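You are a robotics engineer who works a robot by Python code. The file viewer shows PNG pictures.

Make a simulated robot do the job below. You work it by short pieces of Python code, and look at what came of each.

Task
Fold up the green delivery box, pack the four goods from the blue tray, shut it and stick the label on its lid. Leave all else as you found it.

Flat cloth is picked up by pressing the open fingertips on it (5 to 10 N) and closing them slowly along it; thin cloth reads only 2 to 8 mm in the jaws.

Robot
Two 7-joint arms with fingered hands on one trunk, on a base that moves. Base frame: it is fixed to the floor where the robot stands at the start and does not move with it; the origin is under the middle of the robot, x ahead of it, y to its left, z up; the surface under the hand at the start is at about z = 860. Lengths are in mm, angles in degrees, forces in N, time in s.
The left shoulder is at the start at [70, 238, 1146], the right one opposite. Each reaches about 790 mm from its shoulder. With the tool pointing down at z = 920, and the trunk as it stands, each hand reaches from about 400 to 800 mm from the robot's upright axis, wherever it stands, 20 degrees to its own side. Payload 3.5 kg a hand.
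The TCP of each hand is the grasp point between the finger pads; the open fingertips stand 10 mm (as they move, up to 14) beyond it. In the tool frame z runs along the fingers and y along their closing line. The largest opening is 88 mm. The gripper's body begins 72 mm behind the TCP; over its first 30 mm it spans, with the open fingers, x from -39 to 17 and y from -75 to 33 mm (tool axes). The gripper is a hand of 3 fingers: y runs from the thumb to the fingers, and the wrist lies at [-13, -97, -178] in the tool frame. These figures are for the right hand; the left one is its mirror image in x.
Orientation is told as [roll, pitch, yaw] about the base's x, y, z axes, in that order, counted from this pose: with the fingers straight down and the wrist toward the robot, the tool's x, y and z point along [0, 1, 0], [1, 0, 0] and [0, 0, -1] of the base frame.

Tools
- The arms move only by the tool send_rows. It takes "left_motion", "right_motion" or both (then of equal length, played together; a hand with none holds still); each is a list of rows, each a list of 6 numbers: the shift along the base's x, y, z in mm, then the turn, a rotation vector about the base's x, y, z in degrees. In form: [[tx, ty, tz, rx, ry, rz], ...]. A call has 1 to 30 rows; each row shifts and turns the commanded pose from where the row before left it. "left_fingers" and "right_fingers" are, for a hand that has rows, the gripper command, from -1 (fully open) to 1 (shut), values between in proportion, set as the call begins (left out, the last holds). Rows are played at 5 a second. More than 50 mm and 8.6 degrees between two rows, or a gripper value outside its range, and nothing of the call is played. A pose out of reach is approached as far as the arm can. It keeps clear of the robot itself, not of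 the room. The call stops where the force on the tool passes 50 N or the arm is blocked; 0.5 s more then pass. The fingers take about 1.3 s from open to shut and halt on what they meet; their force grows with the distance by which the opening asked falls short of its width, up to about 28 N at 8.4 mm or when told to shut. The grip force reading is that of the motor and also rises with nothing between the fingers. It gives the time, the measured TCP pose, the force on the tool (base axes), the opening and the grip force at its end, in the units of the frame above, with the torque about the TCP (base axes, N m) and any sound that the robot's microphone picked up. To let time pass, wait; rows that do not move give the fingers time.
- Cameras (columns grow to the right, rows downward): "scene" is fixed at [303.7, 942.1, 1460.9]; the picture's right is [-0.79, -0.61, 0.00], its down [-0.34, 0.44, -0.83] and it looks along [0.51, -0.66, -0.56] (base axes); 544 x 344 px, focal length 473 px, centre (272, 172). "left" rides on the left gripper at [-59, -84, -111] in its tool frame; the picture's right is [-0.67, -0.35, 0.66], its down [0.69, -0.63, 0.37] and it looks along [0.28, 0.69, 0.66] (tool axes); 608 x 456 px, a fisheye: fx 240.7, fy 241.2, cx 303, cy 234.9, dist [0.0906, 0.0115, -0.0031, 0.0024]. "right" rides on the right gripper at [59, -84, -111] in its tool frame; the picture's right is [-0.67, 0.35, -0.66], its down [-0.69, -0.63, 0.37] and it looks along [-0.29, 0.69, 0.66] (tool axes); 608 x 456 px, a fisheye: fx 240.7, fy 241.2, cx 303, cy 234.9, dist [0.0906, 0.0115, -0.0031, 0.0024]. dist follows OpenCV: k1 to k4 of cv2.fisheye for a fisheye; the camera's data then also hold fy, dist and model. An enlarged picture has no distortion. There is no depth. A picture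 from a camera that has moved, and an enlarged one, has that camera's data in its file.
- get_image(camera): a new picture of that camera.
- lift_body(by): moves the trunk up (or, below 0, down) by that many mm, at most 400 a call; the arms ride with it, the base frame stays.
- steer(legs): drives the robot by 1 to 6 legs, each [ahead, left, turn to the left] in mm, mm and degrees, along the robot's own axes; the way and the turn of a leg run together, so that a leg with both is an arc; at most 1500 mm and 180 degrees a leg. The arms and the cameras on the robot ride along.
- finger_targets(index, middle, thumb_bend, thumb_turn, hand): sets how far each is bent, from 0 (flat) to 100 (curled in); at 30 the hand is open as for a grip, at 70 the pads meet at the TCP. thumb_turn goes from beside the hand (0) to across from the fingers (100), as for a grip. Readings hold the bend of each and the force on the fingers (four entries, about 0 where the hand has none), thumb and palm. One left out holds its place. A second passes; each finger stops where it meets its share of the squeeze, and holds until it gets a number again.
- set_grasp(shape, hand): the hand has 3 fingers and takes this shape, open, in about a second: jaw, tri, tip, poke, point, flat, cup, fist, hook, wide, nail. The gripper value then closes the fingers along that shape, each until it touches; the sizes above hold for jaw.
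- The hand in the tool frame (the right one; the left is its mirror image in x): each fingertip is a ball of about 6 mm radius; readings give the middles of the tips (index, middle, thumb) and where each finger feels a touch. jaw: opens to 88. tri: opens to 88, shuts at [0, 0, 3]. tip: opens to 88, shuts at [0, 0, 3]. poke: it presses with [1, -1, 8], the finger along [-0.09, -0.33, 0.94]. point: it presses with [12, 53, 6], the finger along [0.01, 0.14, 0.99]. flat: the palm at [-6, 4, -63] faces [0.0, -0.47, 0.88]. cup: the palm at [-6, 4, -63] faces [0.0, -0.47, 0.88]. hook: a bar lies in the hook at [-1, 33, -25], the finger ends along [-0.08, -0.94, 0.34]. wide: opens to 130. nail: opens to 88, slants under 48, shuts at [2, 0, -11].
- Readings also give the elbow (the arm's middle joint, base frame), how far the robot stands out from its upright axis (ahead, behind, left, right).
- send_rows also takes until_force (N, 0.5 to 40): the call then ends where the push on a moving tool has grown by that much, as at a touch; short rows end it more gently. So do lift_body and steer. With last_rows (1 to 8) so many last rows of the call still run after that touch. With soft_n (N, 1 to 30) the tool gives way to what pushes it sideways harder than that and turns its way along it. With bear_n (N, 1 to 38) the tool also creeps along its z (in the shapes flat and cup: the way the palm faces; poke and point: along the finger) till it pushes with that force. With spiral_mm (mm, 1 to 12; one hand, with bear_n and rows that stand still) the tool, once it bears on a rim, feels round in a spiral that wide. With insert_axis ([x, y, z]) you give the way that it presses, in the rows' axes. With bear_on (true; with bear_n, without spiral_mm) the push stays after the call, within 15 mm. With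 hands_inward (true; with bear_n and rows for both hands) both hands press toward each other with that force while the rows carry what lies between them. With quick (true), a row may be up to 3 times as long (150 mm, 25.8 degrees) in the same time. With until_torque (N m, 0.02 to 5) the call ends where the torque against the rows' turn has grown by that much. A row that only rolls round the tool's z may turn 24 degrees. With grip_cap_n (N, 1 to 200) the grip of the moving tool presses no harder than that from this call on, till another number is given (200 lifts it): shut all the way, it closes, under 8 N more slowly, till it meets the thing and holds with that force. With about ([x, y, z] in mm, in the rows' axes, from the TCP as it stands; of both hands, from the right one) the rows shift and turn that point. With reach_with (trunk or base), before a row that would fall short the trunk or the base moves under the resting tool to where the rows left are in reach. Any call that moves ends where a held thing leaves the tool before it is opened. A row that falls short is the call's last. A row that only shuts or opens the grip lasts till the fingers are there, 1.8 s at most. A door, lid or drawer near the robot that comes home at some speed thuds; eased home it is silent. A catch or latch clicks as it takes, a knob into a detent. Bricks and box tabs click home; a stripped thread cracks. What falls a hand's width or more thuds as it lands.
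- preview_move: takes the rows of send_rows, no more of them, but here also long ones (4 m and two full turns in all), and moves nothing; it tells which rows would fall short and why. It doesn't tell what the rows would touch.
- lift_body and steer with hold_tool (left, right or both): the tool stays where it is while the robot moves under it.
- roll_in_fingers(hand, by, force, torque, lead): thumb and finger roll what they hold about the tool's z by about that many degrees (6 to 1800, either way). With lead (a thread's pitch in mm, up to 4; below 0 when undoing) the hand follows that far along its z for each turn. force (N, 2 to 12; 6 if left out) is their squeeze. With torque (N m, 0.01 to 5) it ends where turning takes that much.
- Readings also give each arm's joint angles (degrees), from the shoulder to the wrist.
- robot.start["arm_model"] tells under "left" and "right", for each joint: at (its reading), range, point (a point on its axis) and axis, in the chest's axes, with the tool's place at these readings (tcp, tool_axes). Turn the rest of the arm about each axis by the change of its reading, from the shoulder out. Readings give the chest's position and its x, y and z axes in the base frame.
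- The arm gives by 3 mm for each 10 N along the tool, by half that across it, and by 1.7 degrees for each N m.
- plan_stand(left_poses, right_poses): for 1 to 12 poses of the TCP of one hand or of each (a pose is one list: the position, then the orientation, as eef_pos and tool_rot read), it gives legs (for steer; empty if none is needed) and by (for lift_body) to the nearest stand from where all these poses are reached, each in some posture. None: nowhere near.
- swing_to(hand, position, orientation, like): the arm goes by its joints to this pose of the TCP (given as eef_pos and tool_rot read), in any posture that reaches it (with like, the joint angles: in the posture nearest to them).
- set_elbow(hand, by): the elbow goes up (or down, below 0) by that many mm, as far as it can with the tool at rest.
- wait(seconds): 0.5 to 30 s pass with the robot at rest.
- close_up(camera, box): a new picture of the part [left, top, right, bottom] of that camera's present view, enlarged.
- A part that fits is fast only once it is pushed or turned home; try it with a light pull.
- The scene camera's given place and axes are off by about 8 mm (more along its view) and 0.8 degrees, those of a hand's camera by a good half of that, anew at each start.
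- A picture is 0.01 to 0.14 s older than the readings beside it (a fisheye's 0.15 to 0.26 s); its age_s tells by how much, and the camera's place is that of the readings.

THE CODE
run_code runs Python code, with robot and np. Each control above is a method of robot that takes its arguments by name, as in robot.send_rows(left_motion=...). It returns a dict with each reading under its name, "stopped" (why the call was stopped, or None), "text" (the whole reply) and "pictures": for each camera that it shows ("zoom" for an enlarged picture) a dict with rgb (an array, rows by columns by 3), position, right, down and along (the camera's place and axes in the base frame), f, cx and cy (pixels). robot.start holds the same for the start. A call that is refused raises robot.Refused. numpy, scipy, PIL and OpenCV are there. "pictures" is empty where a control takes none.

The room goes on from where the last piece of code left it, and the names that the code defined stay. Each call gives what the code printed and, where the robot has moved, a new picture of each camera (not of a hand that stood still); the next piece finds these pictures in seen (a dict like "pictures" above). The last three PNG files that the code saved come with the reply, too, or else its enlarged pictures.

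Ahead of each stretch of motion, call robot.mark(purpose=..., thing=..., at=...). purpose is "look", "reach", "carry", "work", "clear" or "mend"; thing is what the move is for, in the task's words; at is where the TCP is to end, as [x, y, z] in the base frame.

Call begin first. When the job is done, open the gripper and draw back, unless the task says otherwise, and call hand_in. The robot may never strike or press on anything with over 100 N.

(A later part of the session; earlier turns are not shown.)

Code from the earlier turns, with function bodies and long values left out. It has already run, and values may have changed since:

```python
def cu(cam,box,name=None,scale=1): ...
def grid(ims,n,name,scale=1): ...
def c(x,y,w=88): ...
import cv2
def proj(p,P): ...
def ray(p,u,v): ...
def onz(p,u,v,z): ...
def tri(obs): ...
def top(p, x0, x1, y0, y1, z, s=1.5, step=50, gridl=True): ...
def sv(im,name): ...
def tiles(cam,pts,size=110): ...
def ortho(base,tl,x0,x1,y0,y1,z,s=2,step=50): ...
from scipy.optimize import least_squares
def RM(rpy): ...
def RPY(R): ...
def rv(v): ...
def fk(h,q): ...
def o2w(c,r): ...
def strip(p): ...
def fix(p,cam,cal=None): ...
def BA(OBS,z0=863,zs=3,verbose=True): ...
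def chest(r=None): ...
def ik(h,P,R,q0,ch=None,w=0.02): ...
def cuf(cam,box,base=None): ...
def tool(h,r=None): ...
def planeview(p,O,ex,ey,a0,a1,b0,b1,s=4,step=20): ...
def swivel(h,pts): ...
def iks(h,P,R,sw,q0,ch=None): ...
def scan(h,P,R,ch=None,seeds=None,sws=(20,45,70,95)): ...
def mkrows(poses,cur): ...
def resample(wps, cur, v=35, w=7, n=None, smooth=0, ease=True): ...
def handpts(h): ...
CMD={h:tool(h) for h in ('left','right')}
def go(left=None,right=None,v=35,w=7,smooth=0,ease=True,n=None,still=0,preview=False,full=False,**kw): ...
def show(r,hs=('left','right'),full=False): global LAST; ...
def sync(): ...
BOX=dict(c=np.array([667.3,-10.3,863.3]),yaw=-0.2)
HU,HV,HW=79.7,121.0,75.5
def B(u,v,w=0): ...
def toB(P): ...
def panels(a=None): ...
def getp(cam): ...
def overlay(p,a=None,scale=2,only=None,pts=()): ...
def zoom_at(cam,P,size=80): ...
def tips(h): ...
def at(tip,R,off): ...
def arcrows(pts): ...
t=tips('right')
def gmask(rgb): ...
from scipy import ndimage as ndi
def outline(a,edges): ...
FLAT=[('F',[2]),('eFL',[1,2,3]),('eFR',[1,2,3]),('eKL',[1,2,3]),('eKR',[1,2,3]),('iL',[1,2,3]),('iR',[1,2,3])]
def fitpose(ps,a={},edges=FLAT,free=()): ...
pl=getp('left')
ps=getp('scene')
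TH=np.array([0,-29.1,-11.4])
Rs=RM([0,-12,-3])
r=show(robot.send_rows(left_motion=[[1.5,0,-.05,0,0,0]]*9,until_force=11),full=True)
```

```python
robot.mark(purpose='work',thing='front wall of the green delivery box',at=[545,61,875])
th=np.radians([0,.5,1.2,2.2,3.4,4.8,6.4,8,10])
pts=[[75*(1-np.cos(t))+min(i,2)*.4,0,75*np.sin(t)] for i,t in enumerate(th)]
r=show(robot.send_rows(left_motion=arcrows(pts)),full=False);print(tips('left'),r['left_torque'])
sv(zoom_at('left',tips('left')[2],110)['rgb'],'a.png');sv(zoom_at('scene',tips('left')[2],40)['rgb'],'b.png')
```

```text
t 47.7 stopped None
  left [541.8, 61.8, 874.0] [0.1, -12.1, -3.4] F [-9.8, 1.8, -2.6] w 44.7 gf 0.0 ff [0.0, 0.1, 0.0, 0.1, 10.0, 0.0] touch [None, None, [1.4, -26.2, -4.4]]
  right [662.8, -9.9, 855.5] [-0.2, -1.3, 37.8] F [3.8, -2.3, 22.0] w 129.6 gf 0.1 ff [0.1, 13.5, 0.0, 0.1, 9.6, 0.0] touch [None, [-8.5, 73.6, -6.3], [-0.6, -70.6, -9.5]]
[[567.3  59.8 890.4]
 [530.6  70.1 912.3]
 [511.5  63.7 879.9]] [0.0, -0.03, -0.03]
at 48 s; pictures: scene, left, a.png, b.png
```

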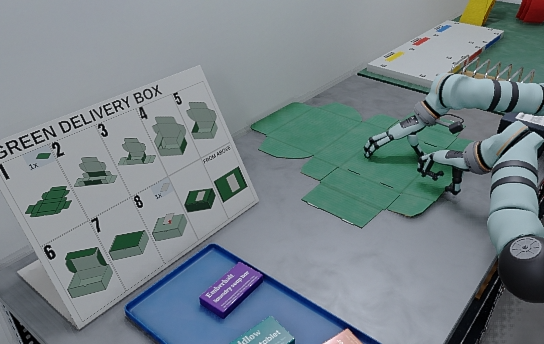

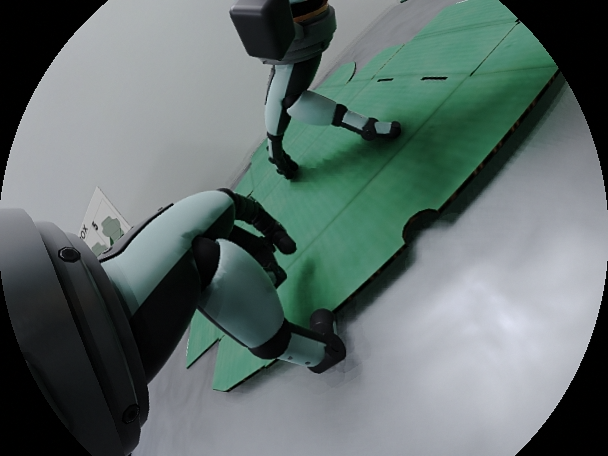

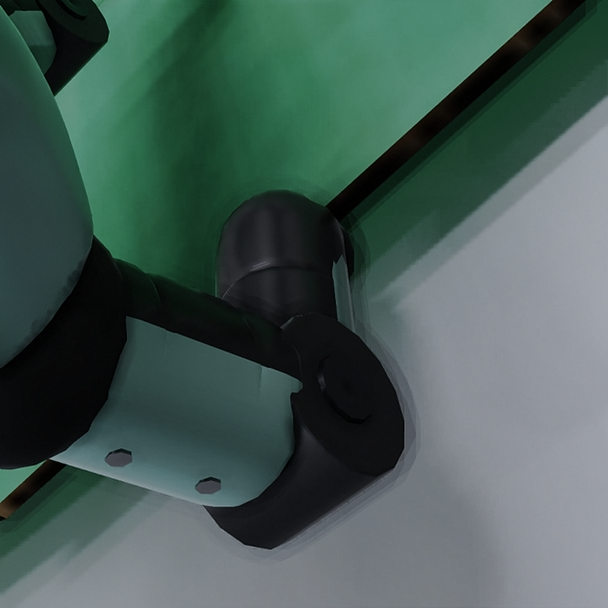

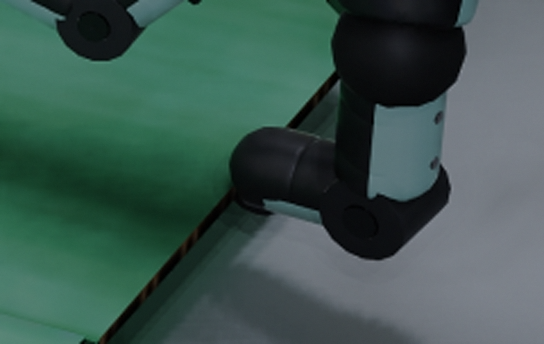

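```python
th=np.radians([8.6,10,12.5,15.5,19,23,27,31,35,38,40])
pts=[[-71.5*np.cos(t),0,71.5*np.sin(t)] for i,t in enumerate(th)]
r=show(robot.send_rows(left_motion=arcrows(pts)+[[0]*6]*3),full=False);print(tips('left'),r['left_torque'])
sv(zoom_at('left',tips('left')[2],110)['rgb'],'a.png');sv(zoom_at('scene',tips('left')[2],50)['rgb'],'b.png')
```

```text
t 50.4 stopped None
  left [559.1, 60.3, 911.4] [0.1, -12.2, -3.3] F [-0.2, -0.5, 0.1] w 44.7 gf 0.1 ff [0.0, 0.0, 0.0, 0.1, 0.0, 0.0] touch None
  right [663.1, -9.8, 855.6] [-0.1, -1.6, 38.0] F [0.4, -2.9, 25.1] w 129.5 gf 0.1 ff [0.0, 15.2, 0.0, 0.0, 9.9, 0.0] touch [None, [-7.9, 74.4, -4.7], [0.0, -70.5, -9.5]]
[[584.6  58.3 927.9]
 [547.8  68.6 949.7]
 [528.7  62.1 917.2]] [-0.02, 0.01, -0.05]
at 50 s; pictures: scene, left, a.png, b.png
```

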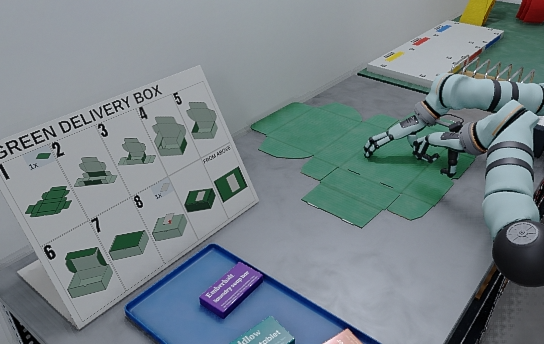

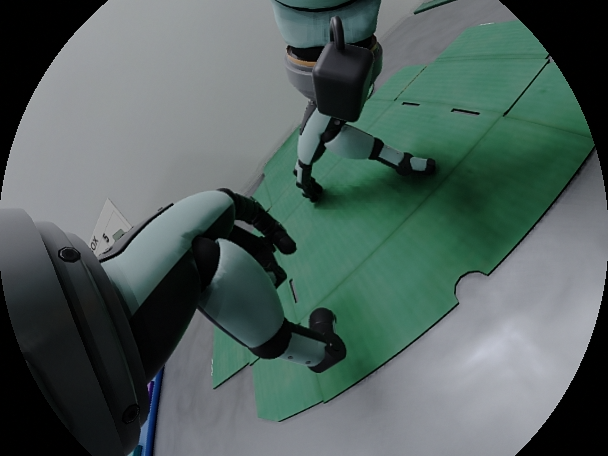

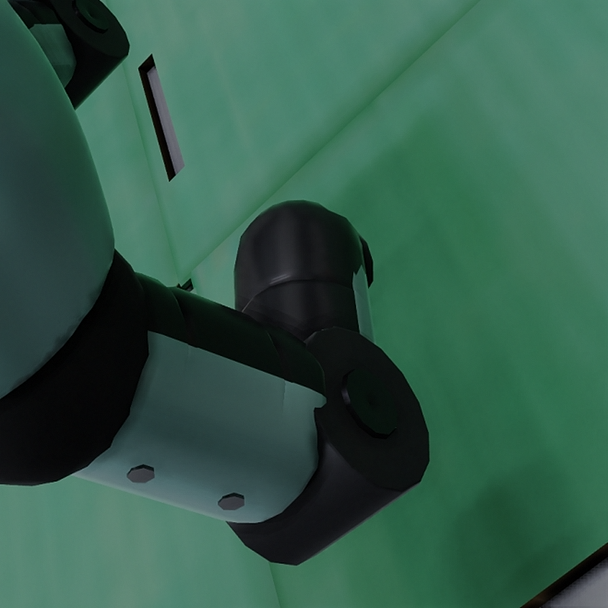

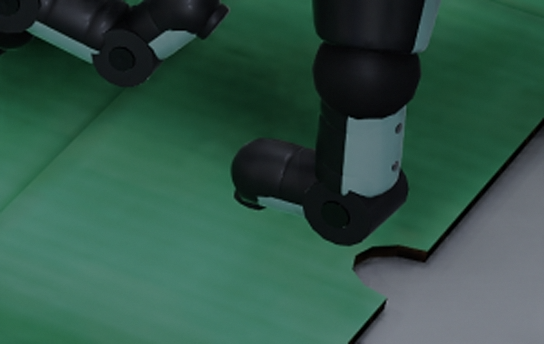

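```python
sync();pl=getp('left');ps=getp('scene')
x=fitpose([pl,ps],free=('F',))
sv(overlay(pl,{'F':x[3]}),'a.png')
grid([zoom_at('scene',B(-150,140),50)['rgb'],zoom_at('left',B(-155,0),70)['rgb']],2,'b.png')
print(B(-155.2,65))
```

```text
pose [669.31, -7.56, -0.81, 0.58] inliers 189 of 317
[515.   59.6 863.3]
at 50 s; pictures: a.png, b.png
```

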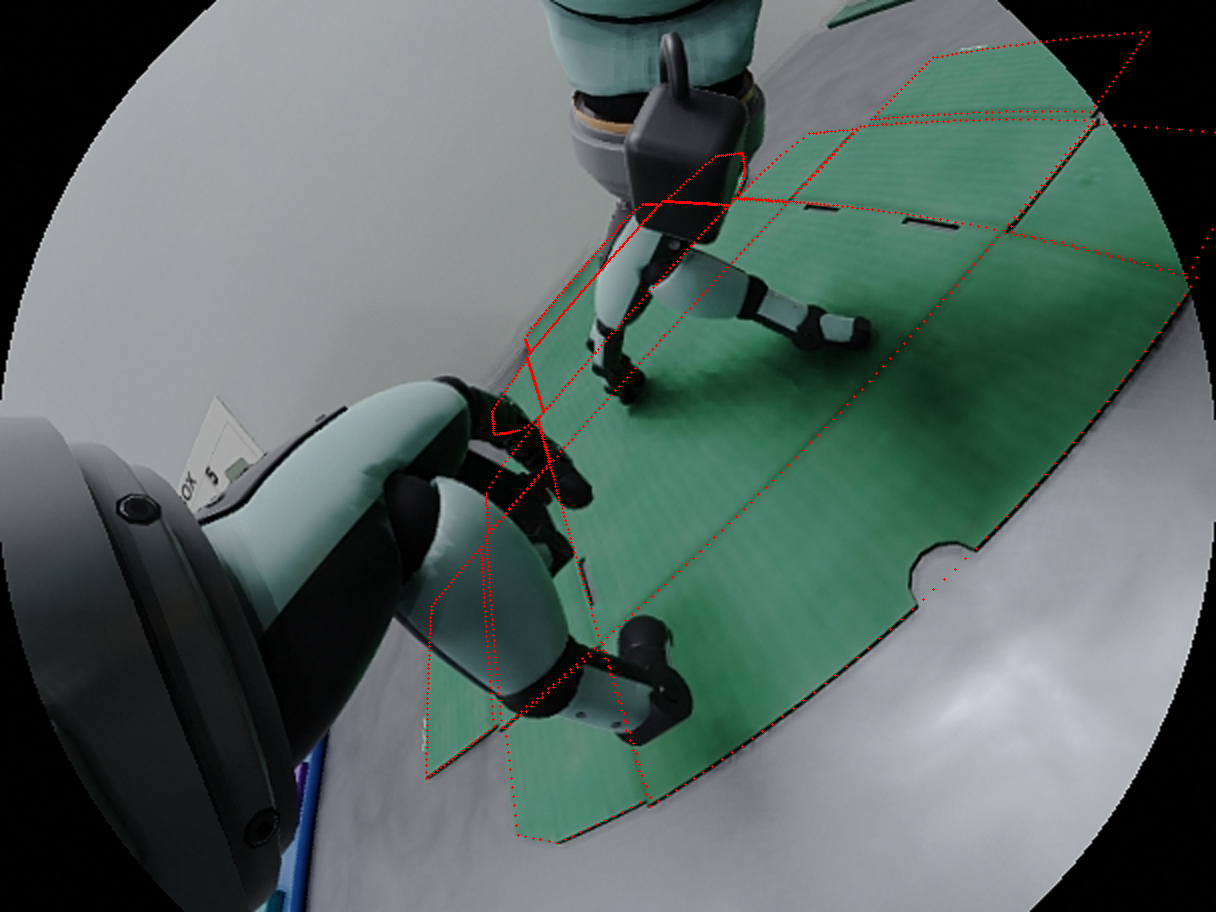

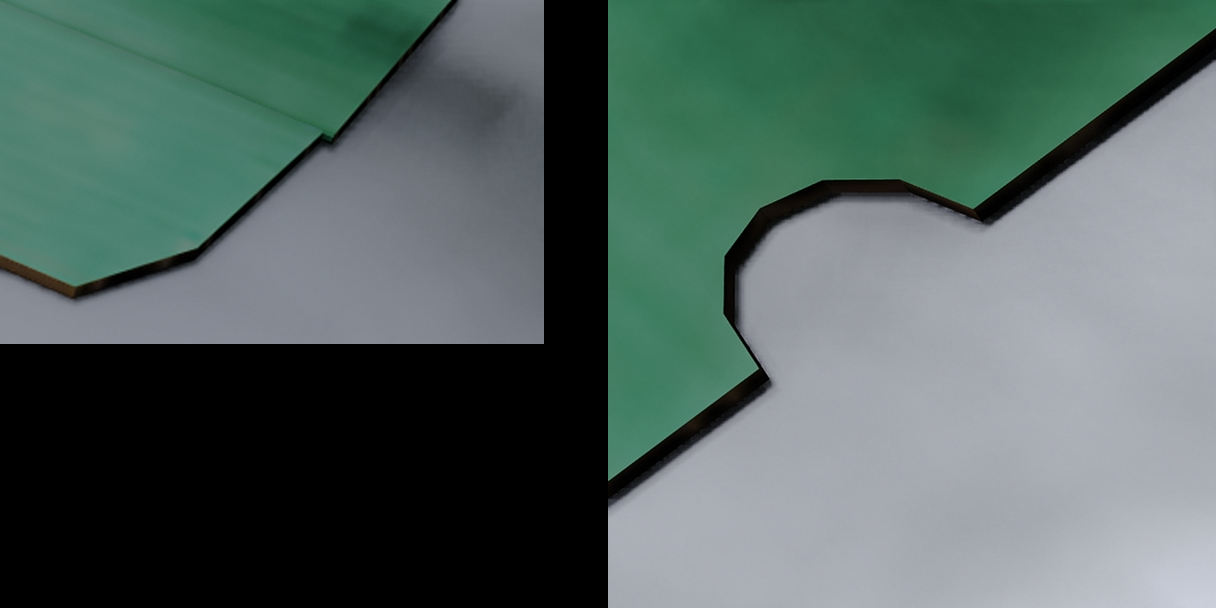

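```python
fitpose([pl,ps]);sync()
robot.mark(purpose='mend',thing='green delivery box',at=B(40,-212,12).tolist())
P,R=CMD['right']
go(right=[(P+[5,-15,35],RM([0,0,32]))],v=20)
show(robot.set_grasp(shape='jaw',hand='right'),('right',));sync()
Rd=RM([0,3,0]);IL=np.array([-0.7,49.5,1.7]);IR=np.array([4.8,48.7,2.2])
robot.mark(purpose='reach',thing='back edges of the side panels of the green delivery box',at=at(B(91,-210,4),Rd,IR)[0].tolist())
Lw=[at(B(40,190,45),Rd,IL),at(B(91,228,25),Rd,IL),at(B(91,228,9),Rd,IL)]
Rw=[at(B(85,-190,35),Rd,IR),at(B(91,-210,22),Rd,IR),at(B(91,-210,9),Rd,IR)]
go(left=Lw,right=Rw,v=28,w=6,smooth=1,left_fingers=-1,still=1,full=True)
print([toB(t) for t in tips('left')],[toB(t) for t in tips('right')])
grid([zoom_at('left',tips('left')[0],110)['rgb'],zoom_at('right',tips('right')[0],110)['rgb']],2,'a.png')
```

```text
pose [669.6, -7.49, -0.81] inliers 187 of 318
t 51.4 stopped None
  right [666.8, -25.7, 876.8] [-0.2, 1.3, 32.2] F [0.1, -0.2, 0.8] w 129.3 gf 0.0 ff [0.0, 0.0, 0.0, 0.1, 0.0, 0.0] touch None
t 52.3 stopped None
  right [666.8, -25.8, 876.5] [-0.2, 1.3, 32.2] F [0.7, 0.0, 0.0] w 83.6 gf 0.0 ff [0.1, 0.1, 0.0, 0.0, 0.0, 0.0] touch None
t 55.0 stopped None
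  left [714.3, 221.1, 877.0] [-0.2, 2.9, 0.0] F [0.2, 0.5, -0.6] w 83.9 gf 0.0 ff [0.1, 0.0, 0.1, 0.0, 0.0, 0.1] touch None
     q [71.6, 34.3, -43.3, 51.1, 67.6, -73.0, 47.1] elbow [349.0, 324.7, 1060.9] nail bend [32.0, 93.0, 30.0, 98.0] tips [[-0.3, 45.8, 3.0], [7.7, -3.4, -39.9], [1.0, -50.3, 0.6]]
  right [711.1, -223.7, 877.7] [0.5, 3.1, -0.3] F [-0.2, -0.7, -0.6] w 79.6 gf 0.1 ff [0.0, 0.0, 0.0, 0.1, 0.0, 0.0] touch None
     q [68.4, 31.8, -33.2, 52.4, 62.2, -77.8, 45.6] elbow [345.2, -319.7, 1044.5] jaw bend [31.0, 30.0, 35.0, 97.0] tips [[4.6, 49.0, 1.6], [-8.9, 50.1, 2.7], [0.0, -50.7, 0.5]]
   base [0.2, -2.4, 0.1] chest [18.1, 0.6, 1144.2] [-221.0, 233.0]
[array([ 87.1, 229.5,   8.4]), array([ 40. , 237. ,  53.7]), array([ -8.8, 229.5,  15.6])] [array([  93.3, -210.6,   10.2]), array([  94.5, -224. ,    8.9]), array([  -6.1, -216. ,   16.6])]
at 56 s; pictures: scene, right, left, a.png
```

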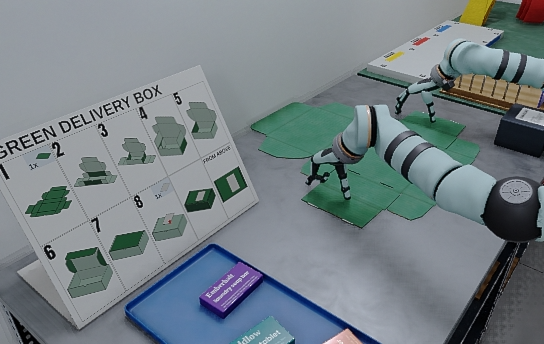

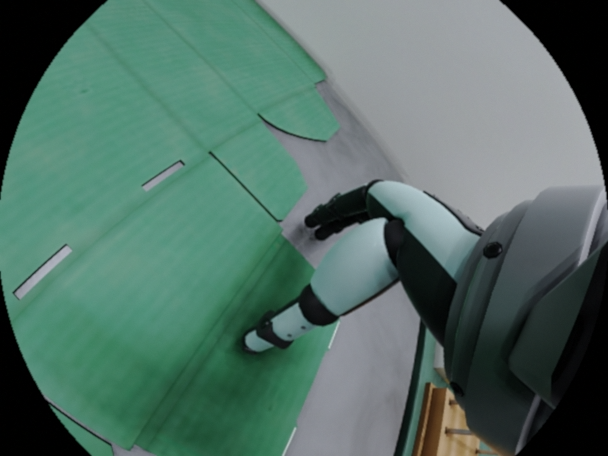

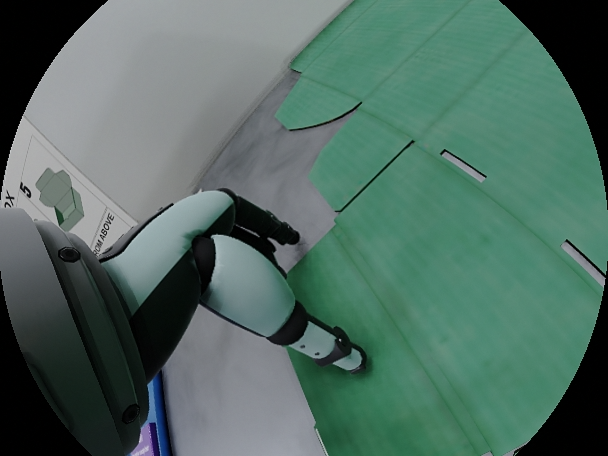

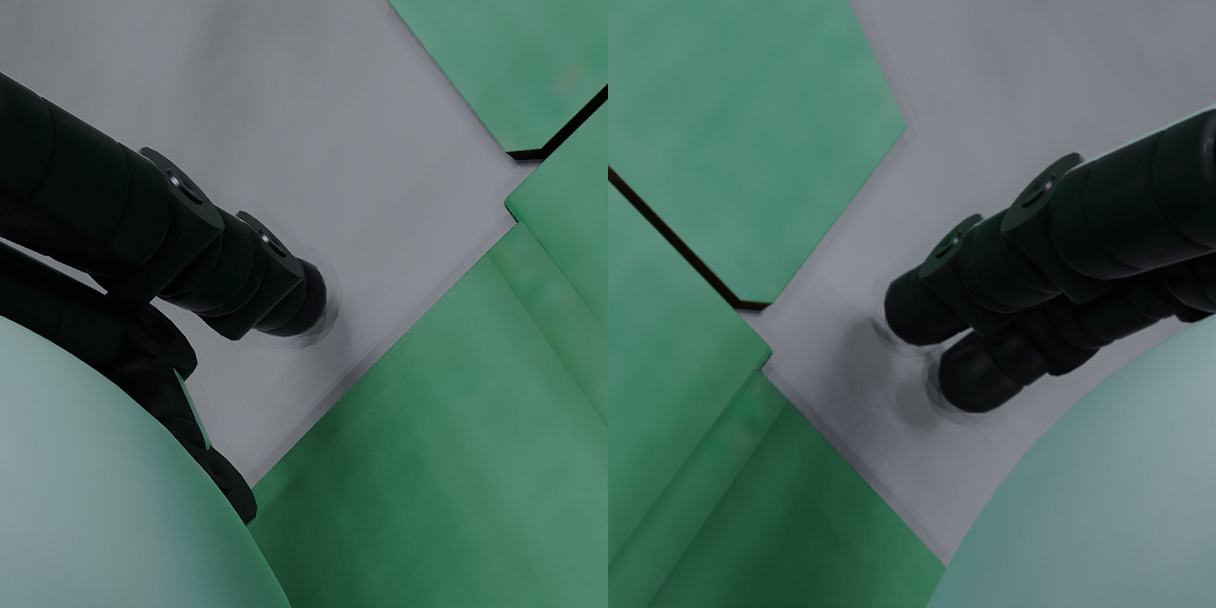

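```python
sync()
robot.mark(purpose='carry',thing='green delivery box',at=[537,-74,873])
tr=tips('right')[0];tl=tips('left')[0]
Rd2=RM([-8,3,0])
go(left=[(CMD['left'][0]+[1,0,-4],CMD['left'][1])],right=[at(tr+[-2,2,-5.5],Rd2,[4.6,49,1.6])],v=3,w=4,ease=False)
rows=[[0]*6]*2+[[-3,2,0,0,0,0],[-5,4,0,0,0,0],[-6,6,0,0,0,0],[-6,6,0,0,0,0]]
r=show(robot.send_rows(left_motion=rows,right_motion=rows,bear_n=2.5,bear_on=True));print(tips('left')[0],tips('right')[0])
fitpose([getp('left'),getp('right'),getp('scene')])
```

```text
t 57.6 stopped None
  left [714.7, 220.4, 872.2] [-0.1, 2.9, 0.0] F [-0.2, 0.0, -0.6] w 83.9 gf 0.0 ff [0.0, 0.1, 0.1, 0.0, 0.0, 0.0] touch None
  right [707.8, -220.1, 873.9] [-8.2, 3.1, 0.1] F [0.6, 0.5, 0.2] w 79.6 gf 0.1 ff [0.1, 0.1, 0.1, 0.0, 0.1, 0.0] touch None
t 59.5 stopped None
  left [693.5, 240.0, 869.2] [-0.1, 2.7, 0.0] F [0.0, 0.1, 0.9] w 86.3 gf 0.1 ff [1.1, 0.1, 0.0, 0.0, 0.0, 0.0] touch [[-0.1, 47.5, 6.1], None, None]
  right [687.8, -204.6, 871.4] [-8.3, 2.6, 0.0] F [0.5, -1.6, 4.0] w 81.0 gf 0.0 ff [1.0, 3.6, 0.1, 0.0, 0.0, 0.1] touch [[8.1, 48.6, 4.2], [-7.7, 54.3, 9.3], None]
[742.8 239.2 864.7] [ 737.6 -200.1  866.3]
pose [659.56, 0.82, -1.46] inliers 148 of 253
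at 60 s; pictures: scene, right, left
```

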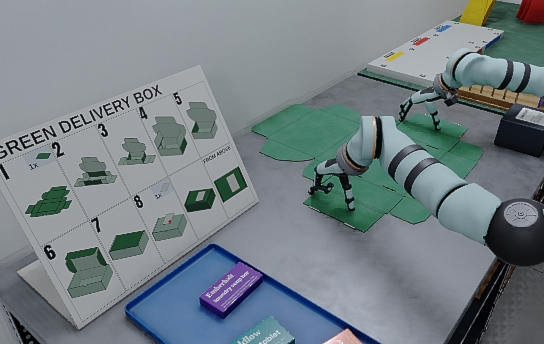

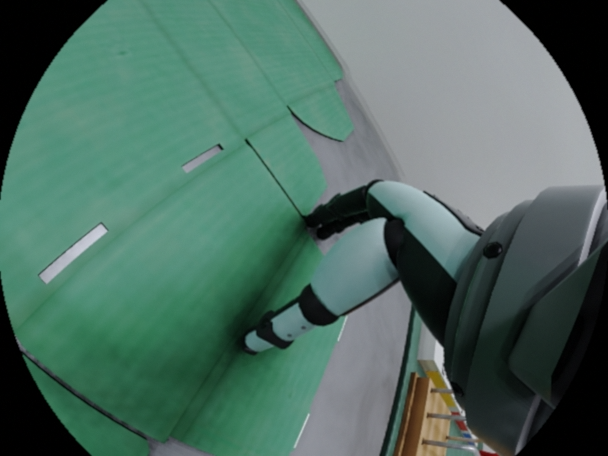

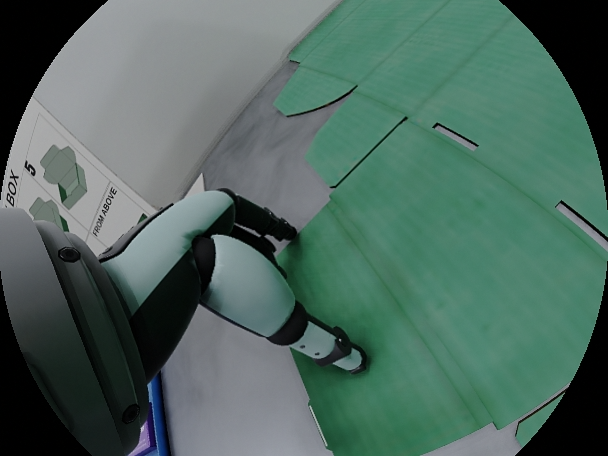

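```python
r=show(robot.steer(legs=[[0,130,0]]),full=True);print(tips('left')[0],tips('right')[0])
BOX['c'][1]+=r['robot x, y, heading'][1]+2.4
fitpose([getp('left'),getp('right'),getp('scene')])
```

```text
t 61.5 stopped None
  left [692.2, 372.3, 870.2] [-0.2, 3.0, 0.2] F [-1.5, 0.6, 1.4] w 87.7 gf 0.0 ff [1.0, 0.0, 0.0, 0.1, 0.0, 0.0] touch [[0.0, 49.7, 7.7], None, None]
     q [66.8, 39.0, -42.5, 60.1, 67.8, -74.8, 50.1] elbow [332.1, 483.2, 1047.3] nail bend [30.0, 93.0, 30.0, 97.0] tips [[-0.9, 50.5, 2.4], [7.7, -3.4, -39.9], [1.0, -50.3, 0.6]]
  right [688.1, -70.8, 872.4] [-8.3, 2.5, 0.2] F [-1.4, 0.3, 4.0] w 81.4 gf 0.1 ff [1.5, 2.5, 0.0, 0.0, 0.0, 0.0] touch [[5.1, 44.1, 7.7], [-5.2, 51.7, 10.5], None]
     q [66.0, 30.9, -37.1, 62.2, 55.9, -86.1, 55.1] elbow [339.4, -188.0, 1030.9] jaw bend [33.0, 30.0, 35.0, 97.0] tips [[4.8, 45.4, 3.8], [-9.0, 50.3, 2.8], [0.0, -50.7, 0.5]]
   base [1.1, 129.4, 0.3] chest [17.6, 130.3, 1144.7] [-221.0, 233.0]
[742.5 371.6 865.2] [733.2 -66.4 866. ]
pose [652.68, 136.06, -0.54] inliers 167 of 246
at 62 s; pictures: scene, right, left
```

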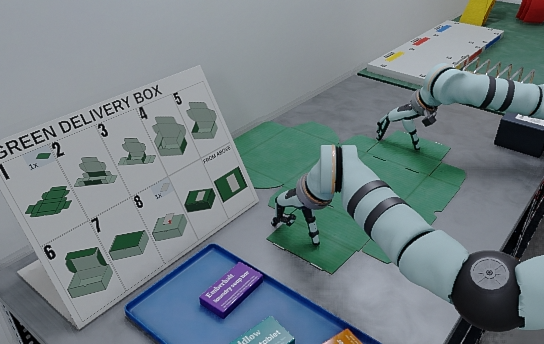

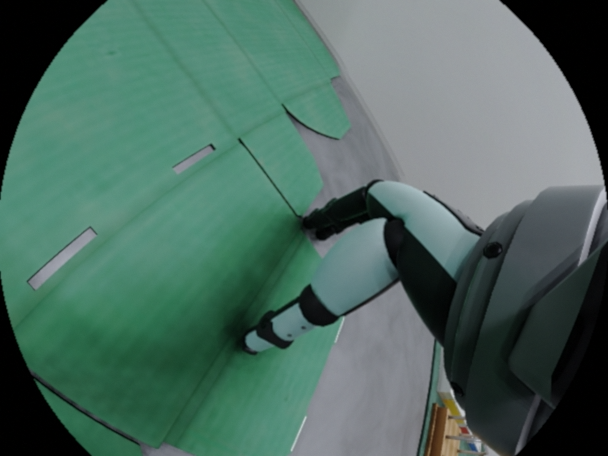

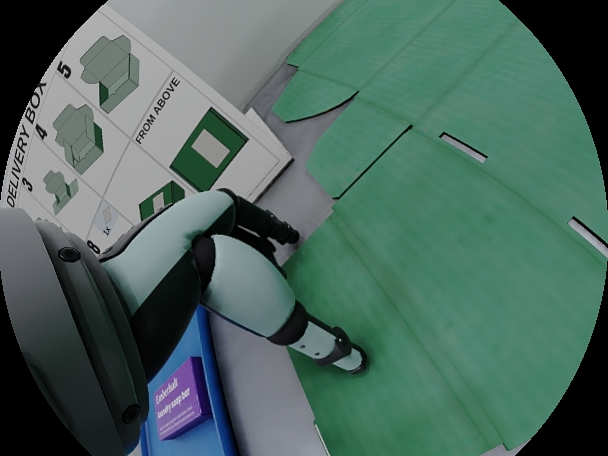

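```python
sync()
robot.mark(purpose='carry',thing='green delivery box',at=(CMD['right'][0]+[-149,0,0]).tolist())
r=go(left=[(CMD['left'][0]+[-158,0,0],CMD['left'][1])],right=[(CMD['right'][0]+[-149,0,0],CMD['right'][1])],v=16,bear_n=2.5,full=True)
BOX['c'][0]-=150
fitpose([getp('left'),getp('right'),getp('scene')])
sv(overlay(getp('right'),{}),'a.png');sv(overlay(getp('scene'),{}),'b.png')
```

```text
t 64.9 stopped None
  left [534.6, 370.0, 869.0] [-0.2, 2.9, 0.2] F [1.7, 0.0, 1.1] w 82.7 gf 0.0 ff [1.6, 0.0, 0.0, 0.0, 0.0, 0.0] touch [[0.4, 47.4, 5.5], None, None]
     q [46.9, 58.1, -40.1, 109.5, 68.6, -89.8, 79.7] elbow [242.2, 588.5, 1030.2] nail bend [31.0, 93.0, 30.0, 97.0] tips [[-0.2, 48.6, 1.4], [7.7, -3.4, -39.9], [1.0, -50.3, 0.6]]
  right [538.9, -71.9, 870.3] [-8.2, 2.5, 0.2] F [1.2, -0.9, 1.3] w 82.2 gf 0.0 ff [0.0, 1.5, 0.0, 0.1, 0.0, 0.1] touch [None, [-6.0, 53.5, 8.7], None]
     q [45.6, 41.8, -33.4, 108.2, 63.4, -112.3, 81.3] elbow [264.2, -268.7, 977.0] jaw bend [29.0, 30.0, 35.0, 97.0] tips [[5.3, 50.1, 2.0], [-9.0, 50.3, 2.8], [0.0, -50.7, 0.5]]
   base [1.1, 129.2, 0.3] chest [16.3, 129.9, 1144.4] [-221.0, 233.0]
pose [505.82, 135.28, 0.65] inliers 158 of 253
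at 65 s; pictures: scene, right, left, a.png, b.png
```

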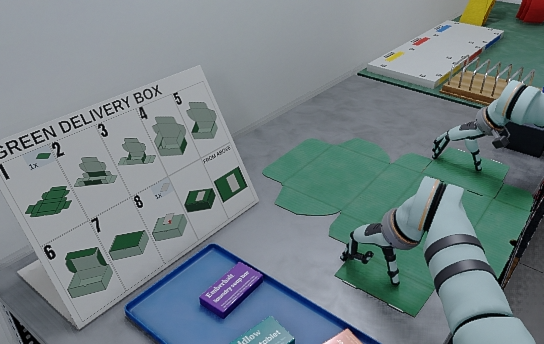

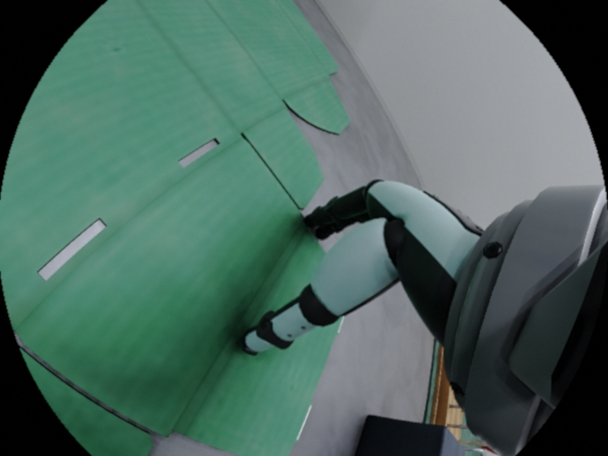

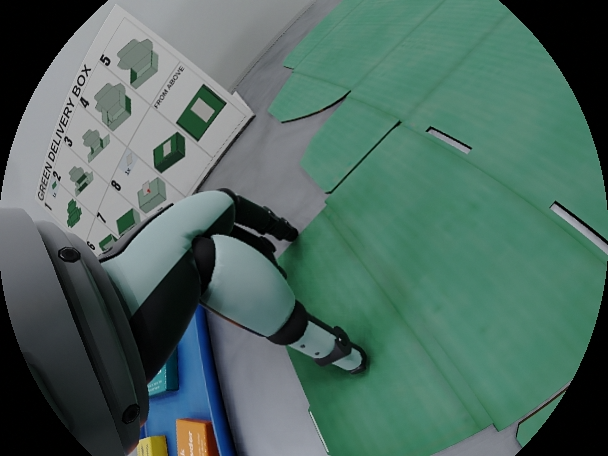

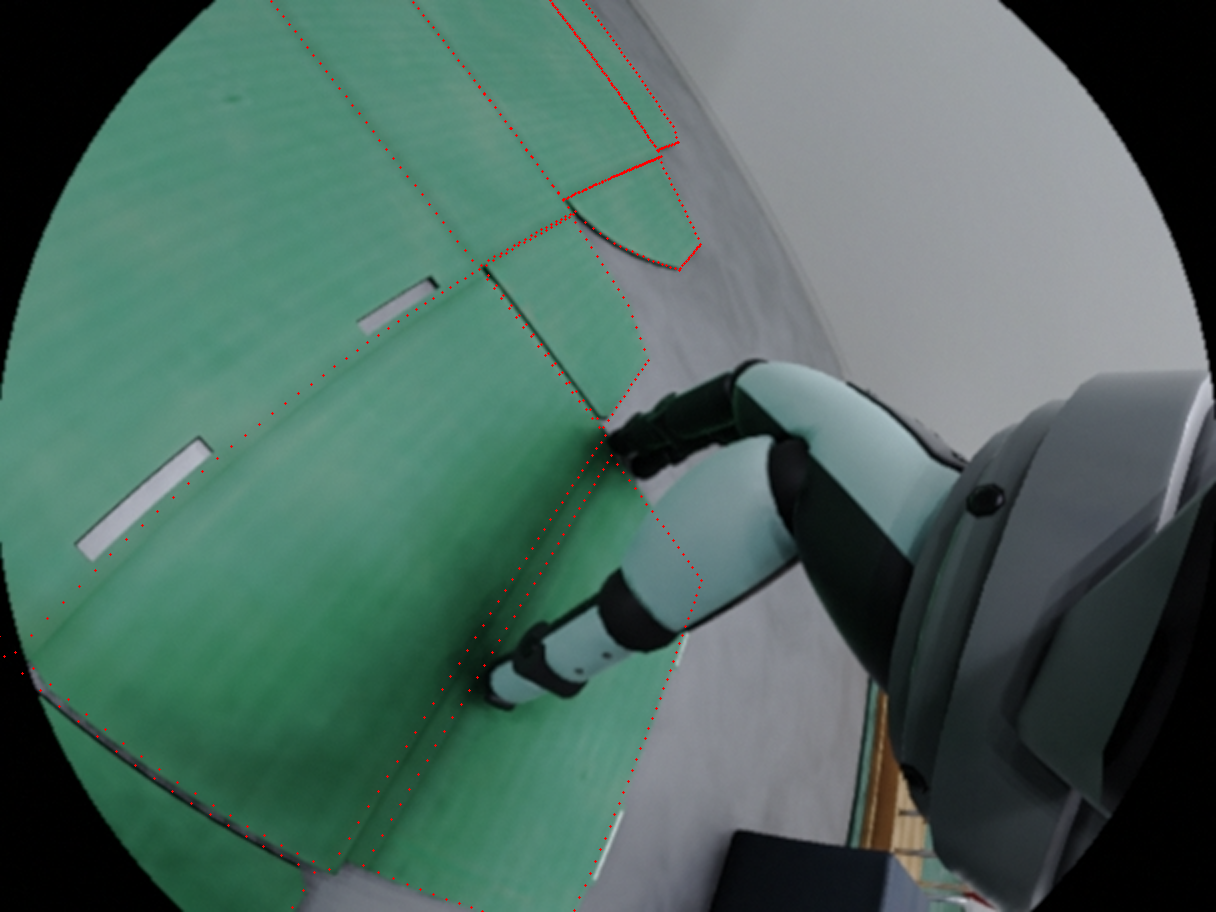

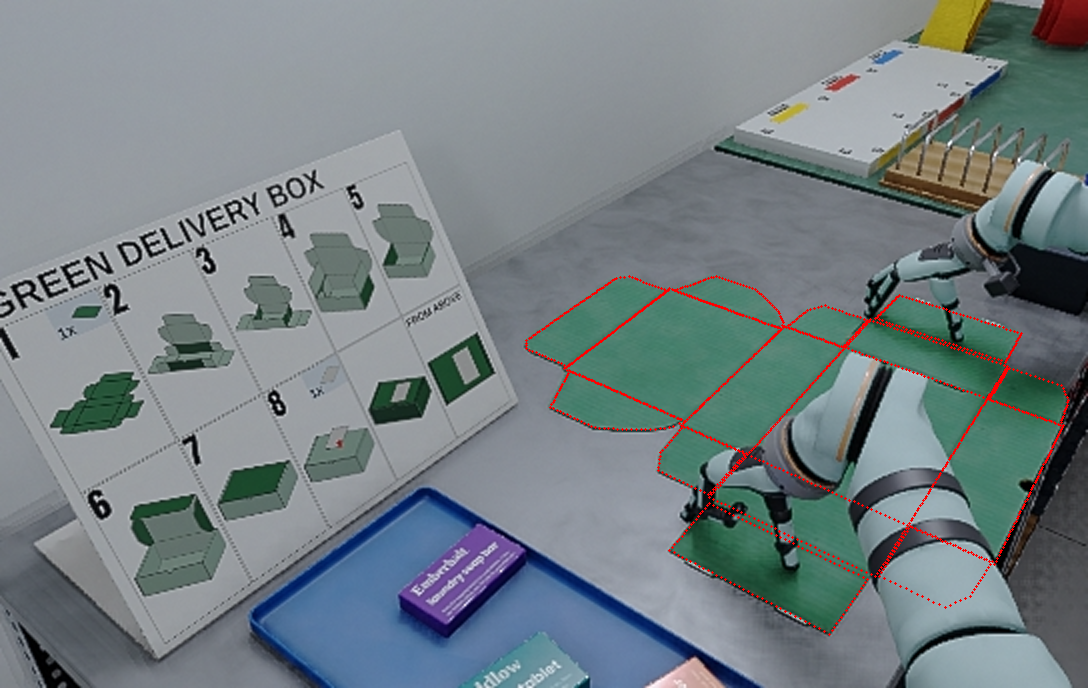

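```python
GO=[]  # pictures of the goods for later
GO.append(cuf('left',[140,310,290,456]))
sync()
Rh=RM([0,1,60]);Rs=RM([0,-21,-30])
robot.mark(purpose='reach',thing='base and front wall of the green delivery box',at=at(B(-147,75,-11),Rs,TH)[0].tolist())
Lw=[(CMD['left'][0]+[0,-10,30],RM([0,0,-5])),at(B(-150,110,40),RM([0,-15,-25]),TH),at(B(-172,80,18),Rs,TH),at(B(-172,78,-4),Rs,TH)]
Rw=[(CMD['right'][0]+[4,0,28],RM([-4,2,8])),(B(12,-55,42),RM([0,1,55])),(B(12,-45,16),Rh)]
go(left=Lw,right=Rw,v=28,w=6,smooth=1,left_fingers=-0.03,still=1,full=True)
print([toB(t) for t in tips('left')],[toB(t) for t in tips('right')])
r=show(robot.send_rows(right_motion=[[0,0,-3,0,0,0],[0,0,-3,0,0,0],[0,0,-2,0,0,0]]+[[0]*6]*4,bear_n=24,bear_on=True),('right',),True)
sv(overlay(getp('left'),{},pts=tips('left')),'a.png')
```

```text
t 69.0 stopped None
  left [361.3, 197.6, 857.4] [0.1, -20.7, -30.0] F [0.0, 0.3, 0.0] w 45.5 gf 0.0 ff [0.0, 0.1, 0.0, 0.0, 0.1, 0.0] touch None
     q [-3.0, 8.1, -27.0, 141.2, 27.5, -82.5, 22.5] elbow [17.6, 398.1, 842.1] nail bend [56.0, 93.0, 38.0, 100.0] tips [[-0.2, 29.4, -11.3], [8.0, -3.3, -39.2], [0.4, -28.9, -11.3]]
  right [517.7, 89.5, 879.6] [0.0, 0.9, 60.0] F [-1.0, 0.0, 0.1] w 81.8 gf 0.1 ff [0.0, 0.0, 0.0, 0.1, 0.0, 0.0] touch None
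     q [53.3, 30.5, -35.6, 97.2, 83.4, -89.5, 20.7] elbow [299.6, -206.1, 973.8] jaw bend [31.0, 30.0, 35.0, 97.0] tips [[5.4, 48.2, 3.9], [-9.1, 50.2, 4.0], [0.0, -50.7, 0.5]]
   base [1.1, 129.2, 0.3] chest [16.4, 130.0, 1145.0] [-221.0, 233.0]
[array([-123.7,   51.8,   15.1]), array([-154.4,   79.4,   29.6]), array([-170.3,   80.1,   -5.5])] [array([31.2, -1.7, 11.6]), array([44.7, -7.4, 11.5]), array([-14.5, -89.5,  16.6])]
t 71.0 stopped None
  right [517.8, 90.8, 870.7] [-0.5, -1.7, 59.5] F [-1.8, -5.8, 25.2] w 81.6 gf 0.0 ff [0.0, 24.3, 0.1, 0.0, 1.1, 0.1] touch [None, [-6.8, 53.0, 9.5], [-0.5, -50.5, 6.1]]
     q [50.8, 30.1, -35.0, 97.3, 80.4, -85.6, 17.6] elbow [292.1, -205.9, 962.8] jaw bend [30.0, 30.0, 37.0, 97.0] tips [[5.1, 49.1, 1.5], [-9.4, 50.2, 2.6], [0.2, -50.6, 1.1]]
   base [1.1, 129.2, 0.3] chest [11.9, 128.4, 1144.8] [-221.0, 233.0]
at 71 s; pictures: scene, right, left, a.png
```

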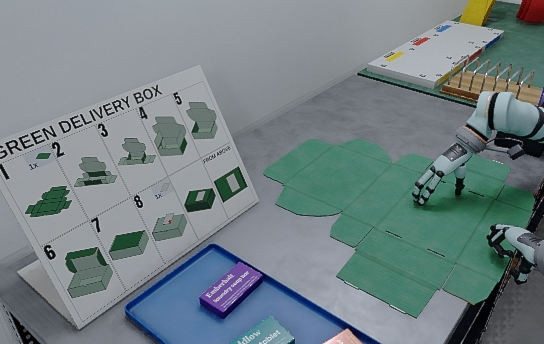

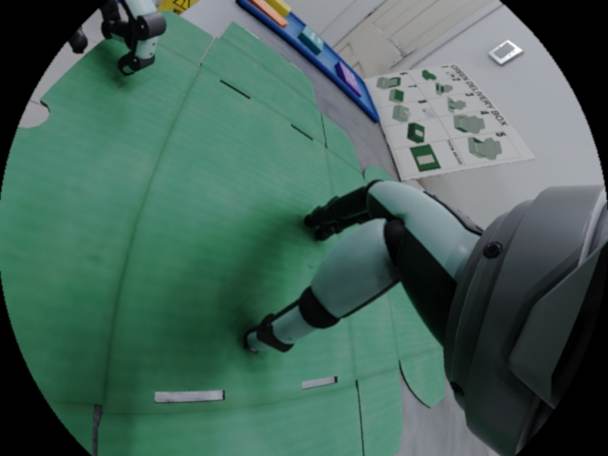

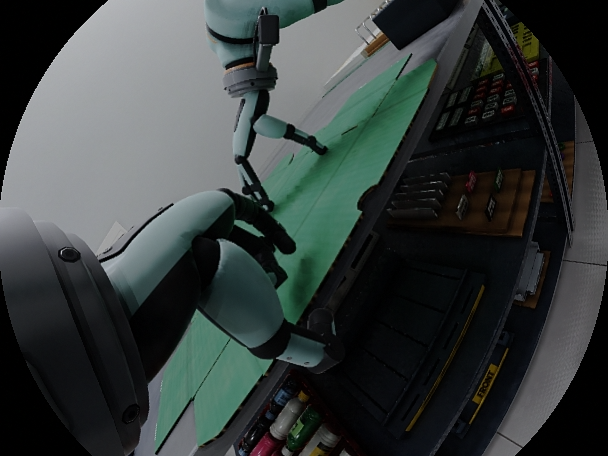

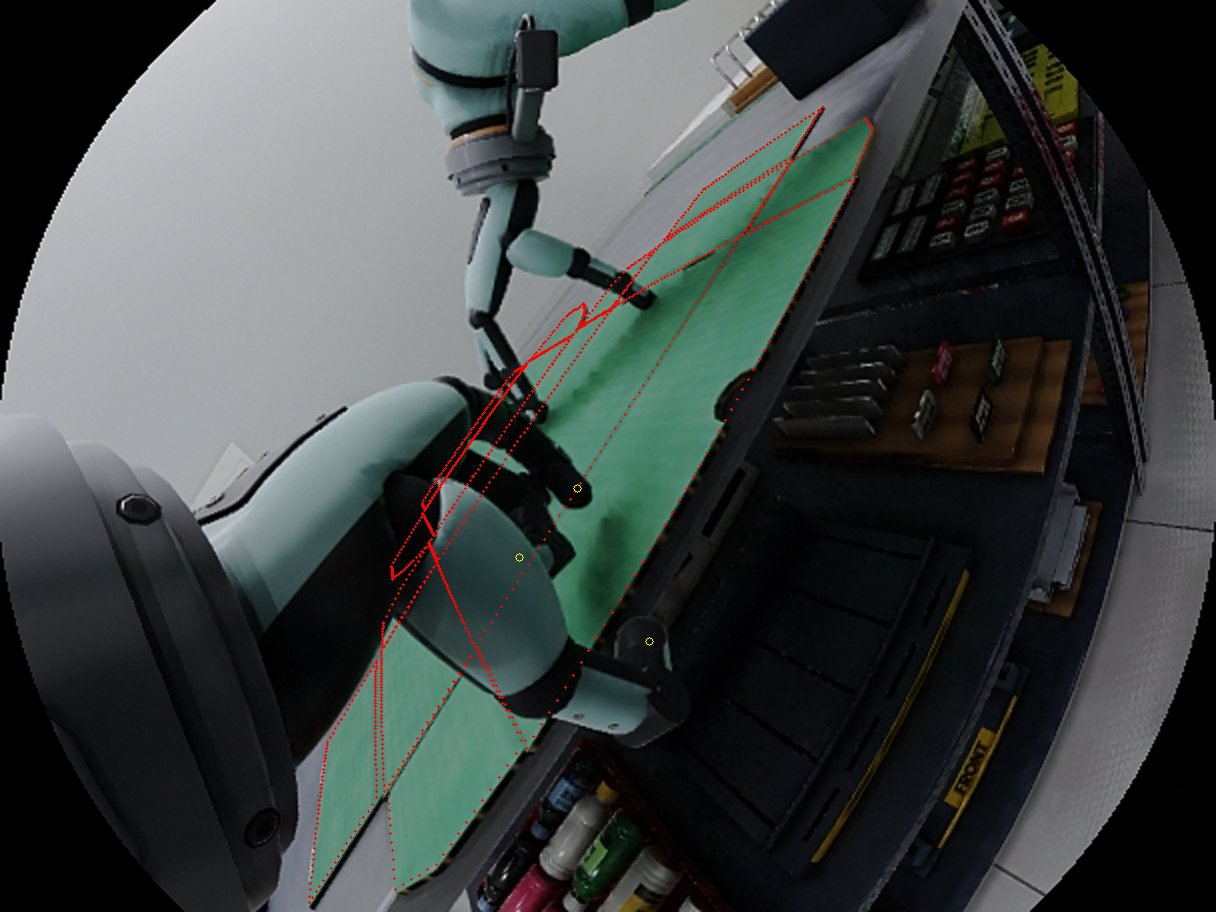

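```python
def ftip(t,rad=65,v=76):
    t=np.radians(t);return B(-HU-rad*np.cos(t)-9.3*np.sin(t),v,rad*np.sin(t)-9.3*np.cos(t))
robot.mark(purpose='work',thing='front wall of the green delivery box',at=at(ftip(115),Rs,TH)[0].tolist())
Rs=RM([0,-22,-30])
go(left=[at(B(-164,78,-11.5),Rs,TH),at(B(-148,76,-11.5),Rs,TH)],v=8,ease=False)
print(toB(tips('left')[2]))
for seq in ([4,8],[14,20],[28,36],[48,60]):
    go(left=[at(ftip(t,67 if t<10 else 65),Rs,TH) for t in seq],v=7,ease=False,still=2);print('   tip',toB(tips('left')[2]))
sv(overlay(getp('right'),{'F':60}),'a.png')
```

```text
t 72.8 stopped None
  left [383.3, 196.1, 853.0] [0.0, -22.1, -29.8] F [-2.8, 0.0, -0.5] w 45.4 gf 0.1 ff [0.0, 0.0, 0.0, 0.1, 2.3, 0.1] touch [None, None, [6.4, -38.6, -24.0]]
[-148.4   78.3  -10.7]
t 73.9 stopped None
  left [383.4, 195.0, 864.5] [0.1, -22.2, -29.9] F [-2.1, 1.9, -1.7] w 47.4 gf 0.0 ff [0.0, 0.1, 0.0, 0.0, 2.8, 0.0] touch [None, None, [-0.2, -30.2, -17.4]]
   tip [-150.2   77.3   -0.5]
t 74.9 stopped None
  left [385.2, 193.6, 877.1] [0.0, -22.2, -29.9] F [-3.3, 2.0, -4.7] w 45.7 gf 0.0 ff [0.0, 0.0, 0.0, 0.0, 6.9, 0.0] touch [None, None, [-0.5, -26.8, -13.4]]
   tip [-148.4   75.9   12.1]
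t 76.2 stopped None
  left [391.9, 193.9, 892.4] [0.2, -22.3, -29.9] F [-3.3, 1.4, -4.2] w 45.2 gf 0.0 ff [0.1, 0.0, 0.1, 0.0, 5.3, 0.0] touch [None, None, [0.9, -26.3, -13.2]]
   tip [-139.9   75.3   28.8]
t 77.8 stopped None
  left [409.6, 193.3, 915.1] [0.0, -22.2, -29.9] F [-2.7, 0.4, -3.7] w 45.5 gf 0.1 ff [0.0, 0.0, 0.0, 0.0, 4.3, 0.0] touch [None, None, [1.2, -26.3, -12.4]]
   tip [-122.7   73.4   51.2]
at 78 s; pictures: scene, left, a.png
```

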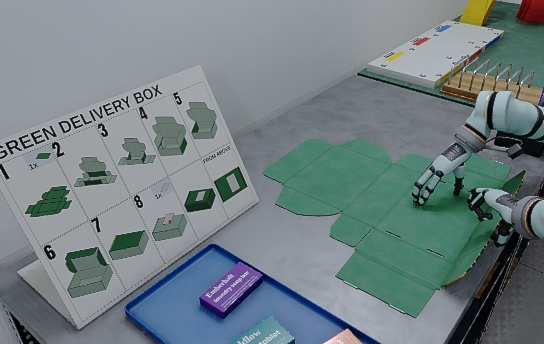

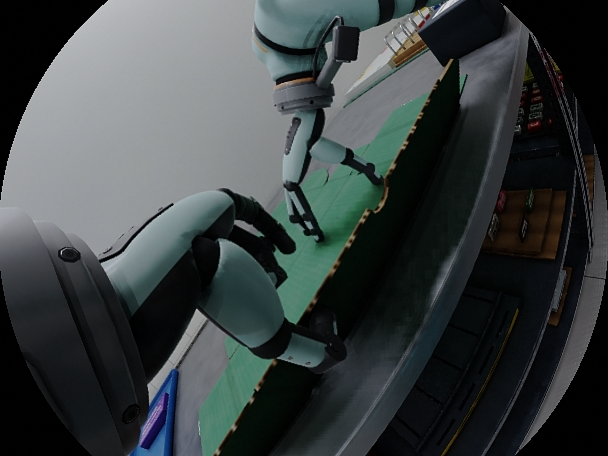

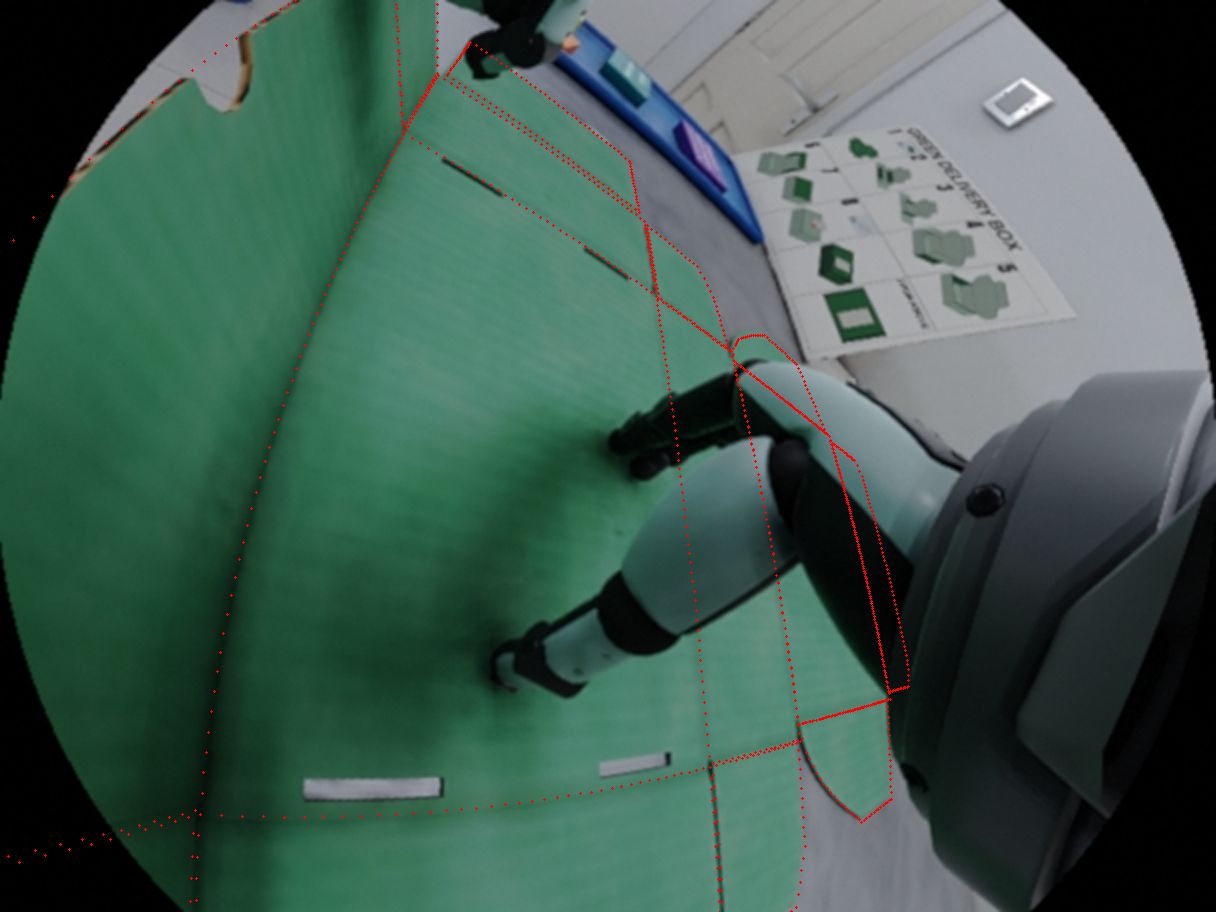

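```python
def Rf(t): 
    k=np.clip((t-60)/45,0,1);return RM([0,-22+10*k,-30+15*k])
go(left=[at(ftip(t),Rf(t),TH) for t in (70,80,90,100,108,115)],v=9,w=4,still=2);print('   tip',toB(tips('left')[2]))
for t in (105,95):
    go(left=[at(ftip(t),Rf(115),TH)],v=6,ease=False,still=2);print('   tip',toB(tips('left')[2]))
sv(overlay(getp('right'),{'F':95}),'a.png');sv(overlay(getp('left'),{'F':95}),'b.png')
```

```text
t 82.5 stopped None
  left [472.0, 202.1, 920.8] [0.3, -11.9, -14.8] F [-2.5, -0.6, 0.7] w 45.2 gf 0.0 ff [0.1, 0.0, 0.1, 0.0, 3.3, 0.0] touch [None, None, [3.1, -26.2, -4.4]]
   tip [-62.3  74.4  61.8]
t 83.6 stopped None
  left [459.7, 203.1, 925.5] [0.3, -11.9, -14.9] F [-0.8, -0.5, 0.8] w 46.1 gf 0.1 ff [0.1, 0.0, 0.0, 0.1, 2.2, 0.0] touch [None, None, [3.1, -25.6, -4.1]]
   tip [-75.6  76.1  67. ]
t 84.6 stopped None
  left [449.9, 203.2, 924.4] [0.3, -11.9, -14.9] F [-1.9, 1.3, 0.0] w 45.3 gf 0.0 ff [0.0, 0.0, 0.0, 0.0, 2.0, 0.1] touch [None, None, [2.4, -25.0, -6.1]]
   tip [-84.6  76.7  66. ]
at 86 s; pictures: scene, left, a.png, b.png
```

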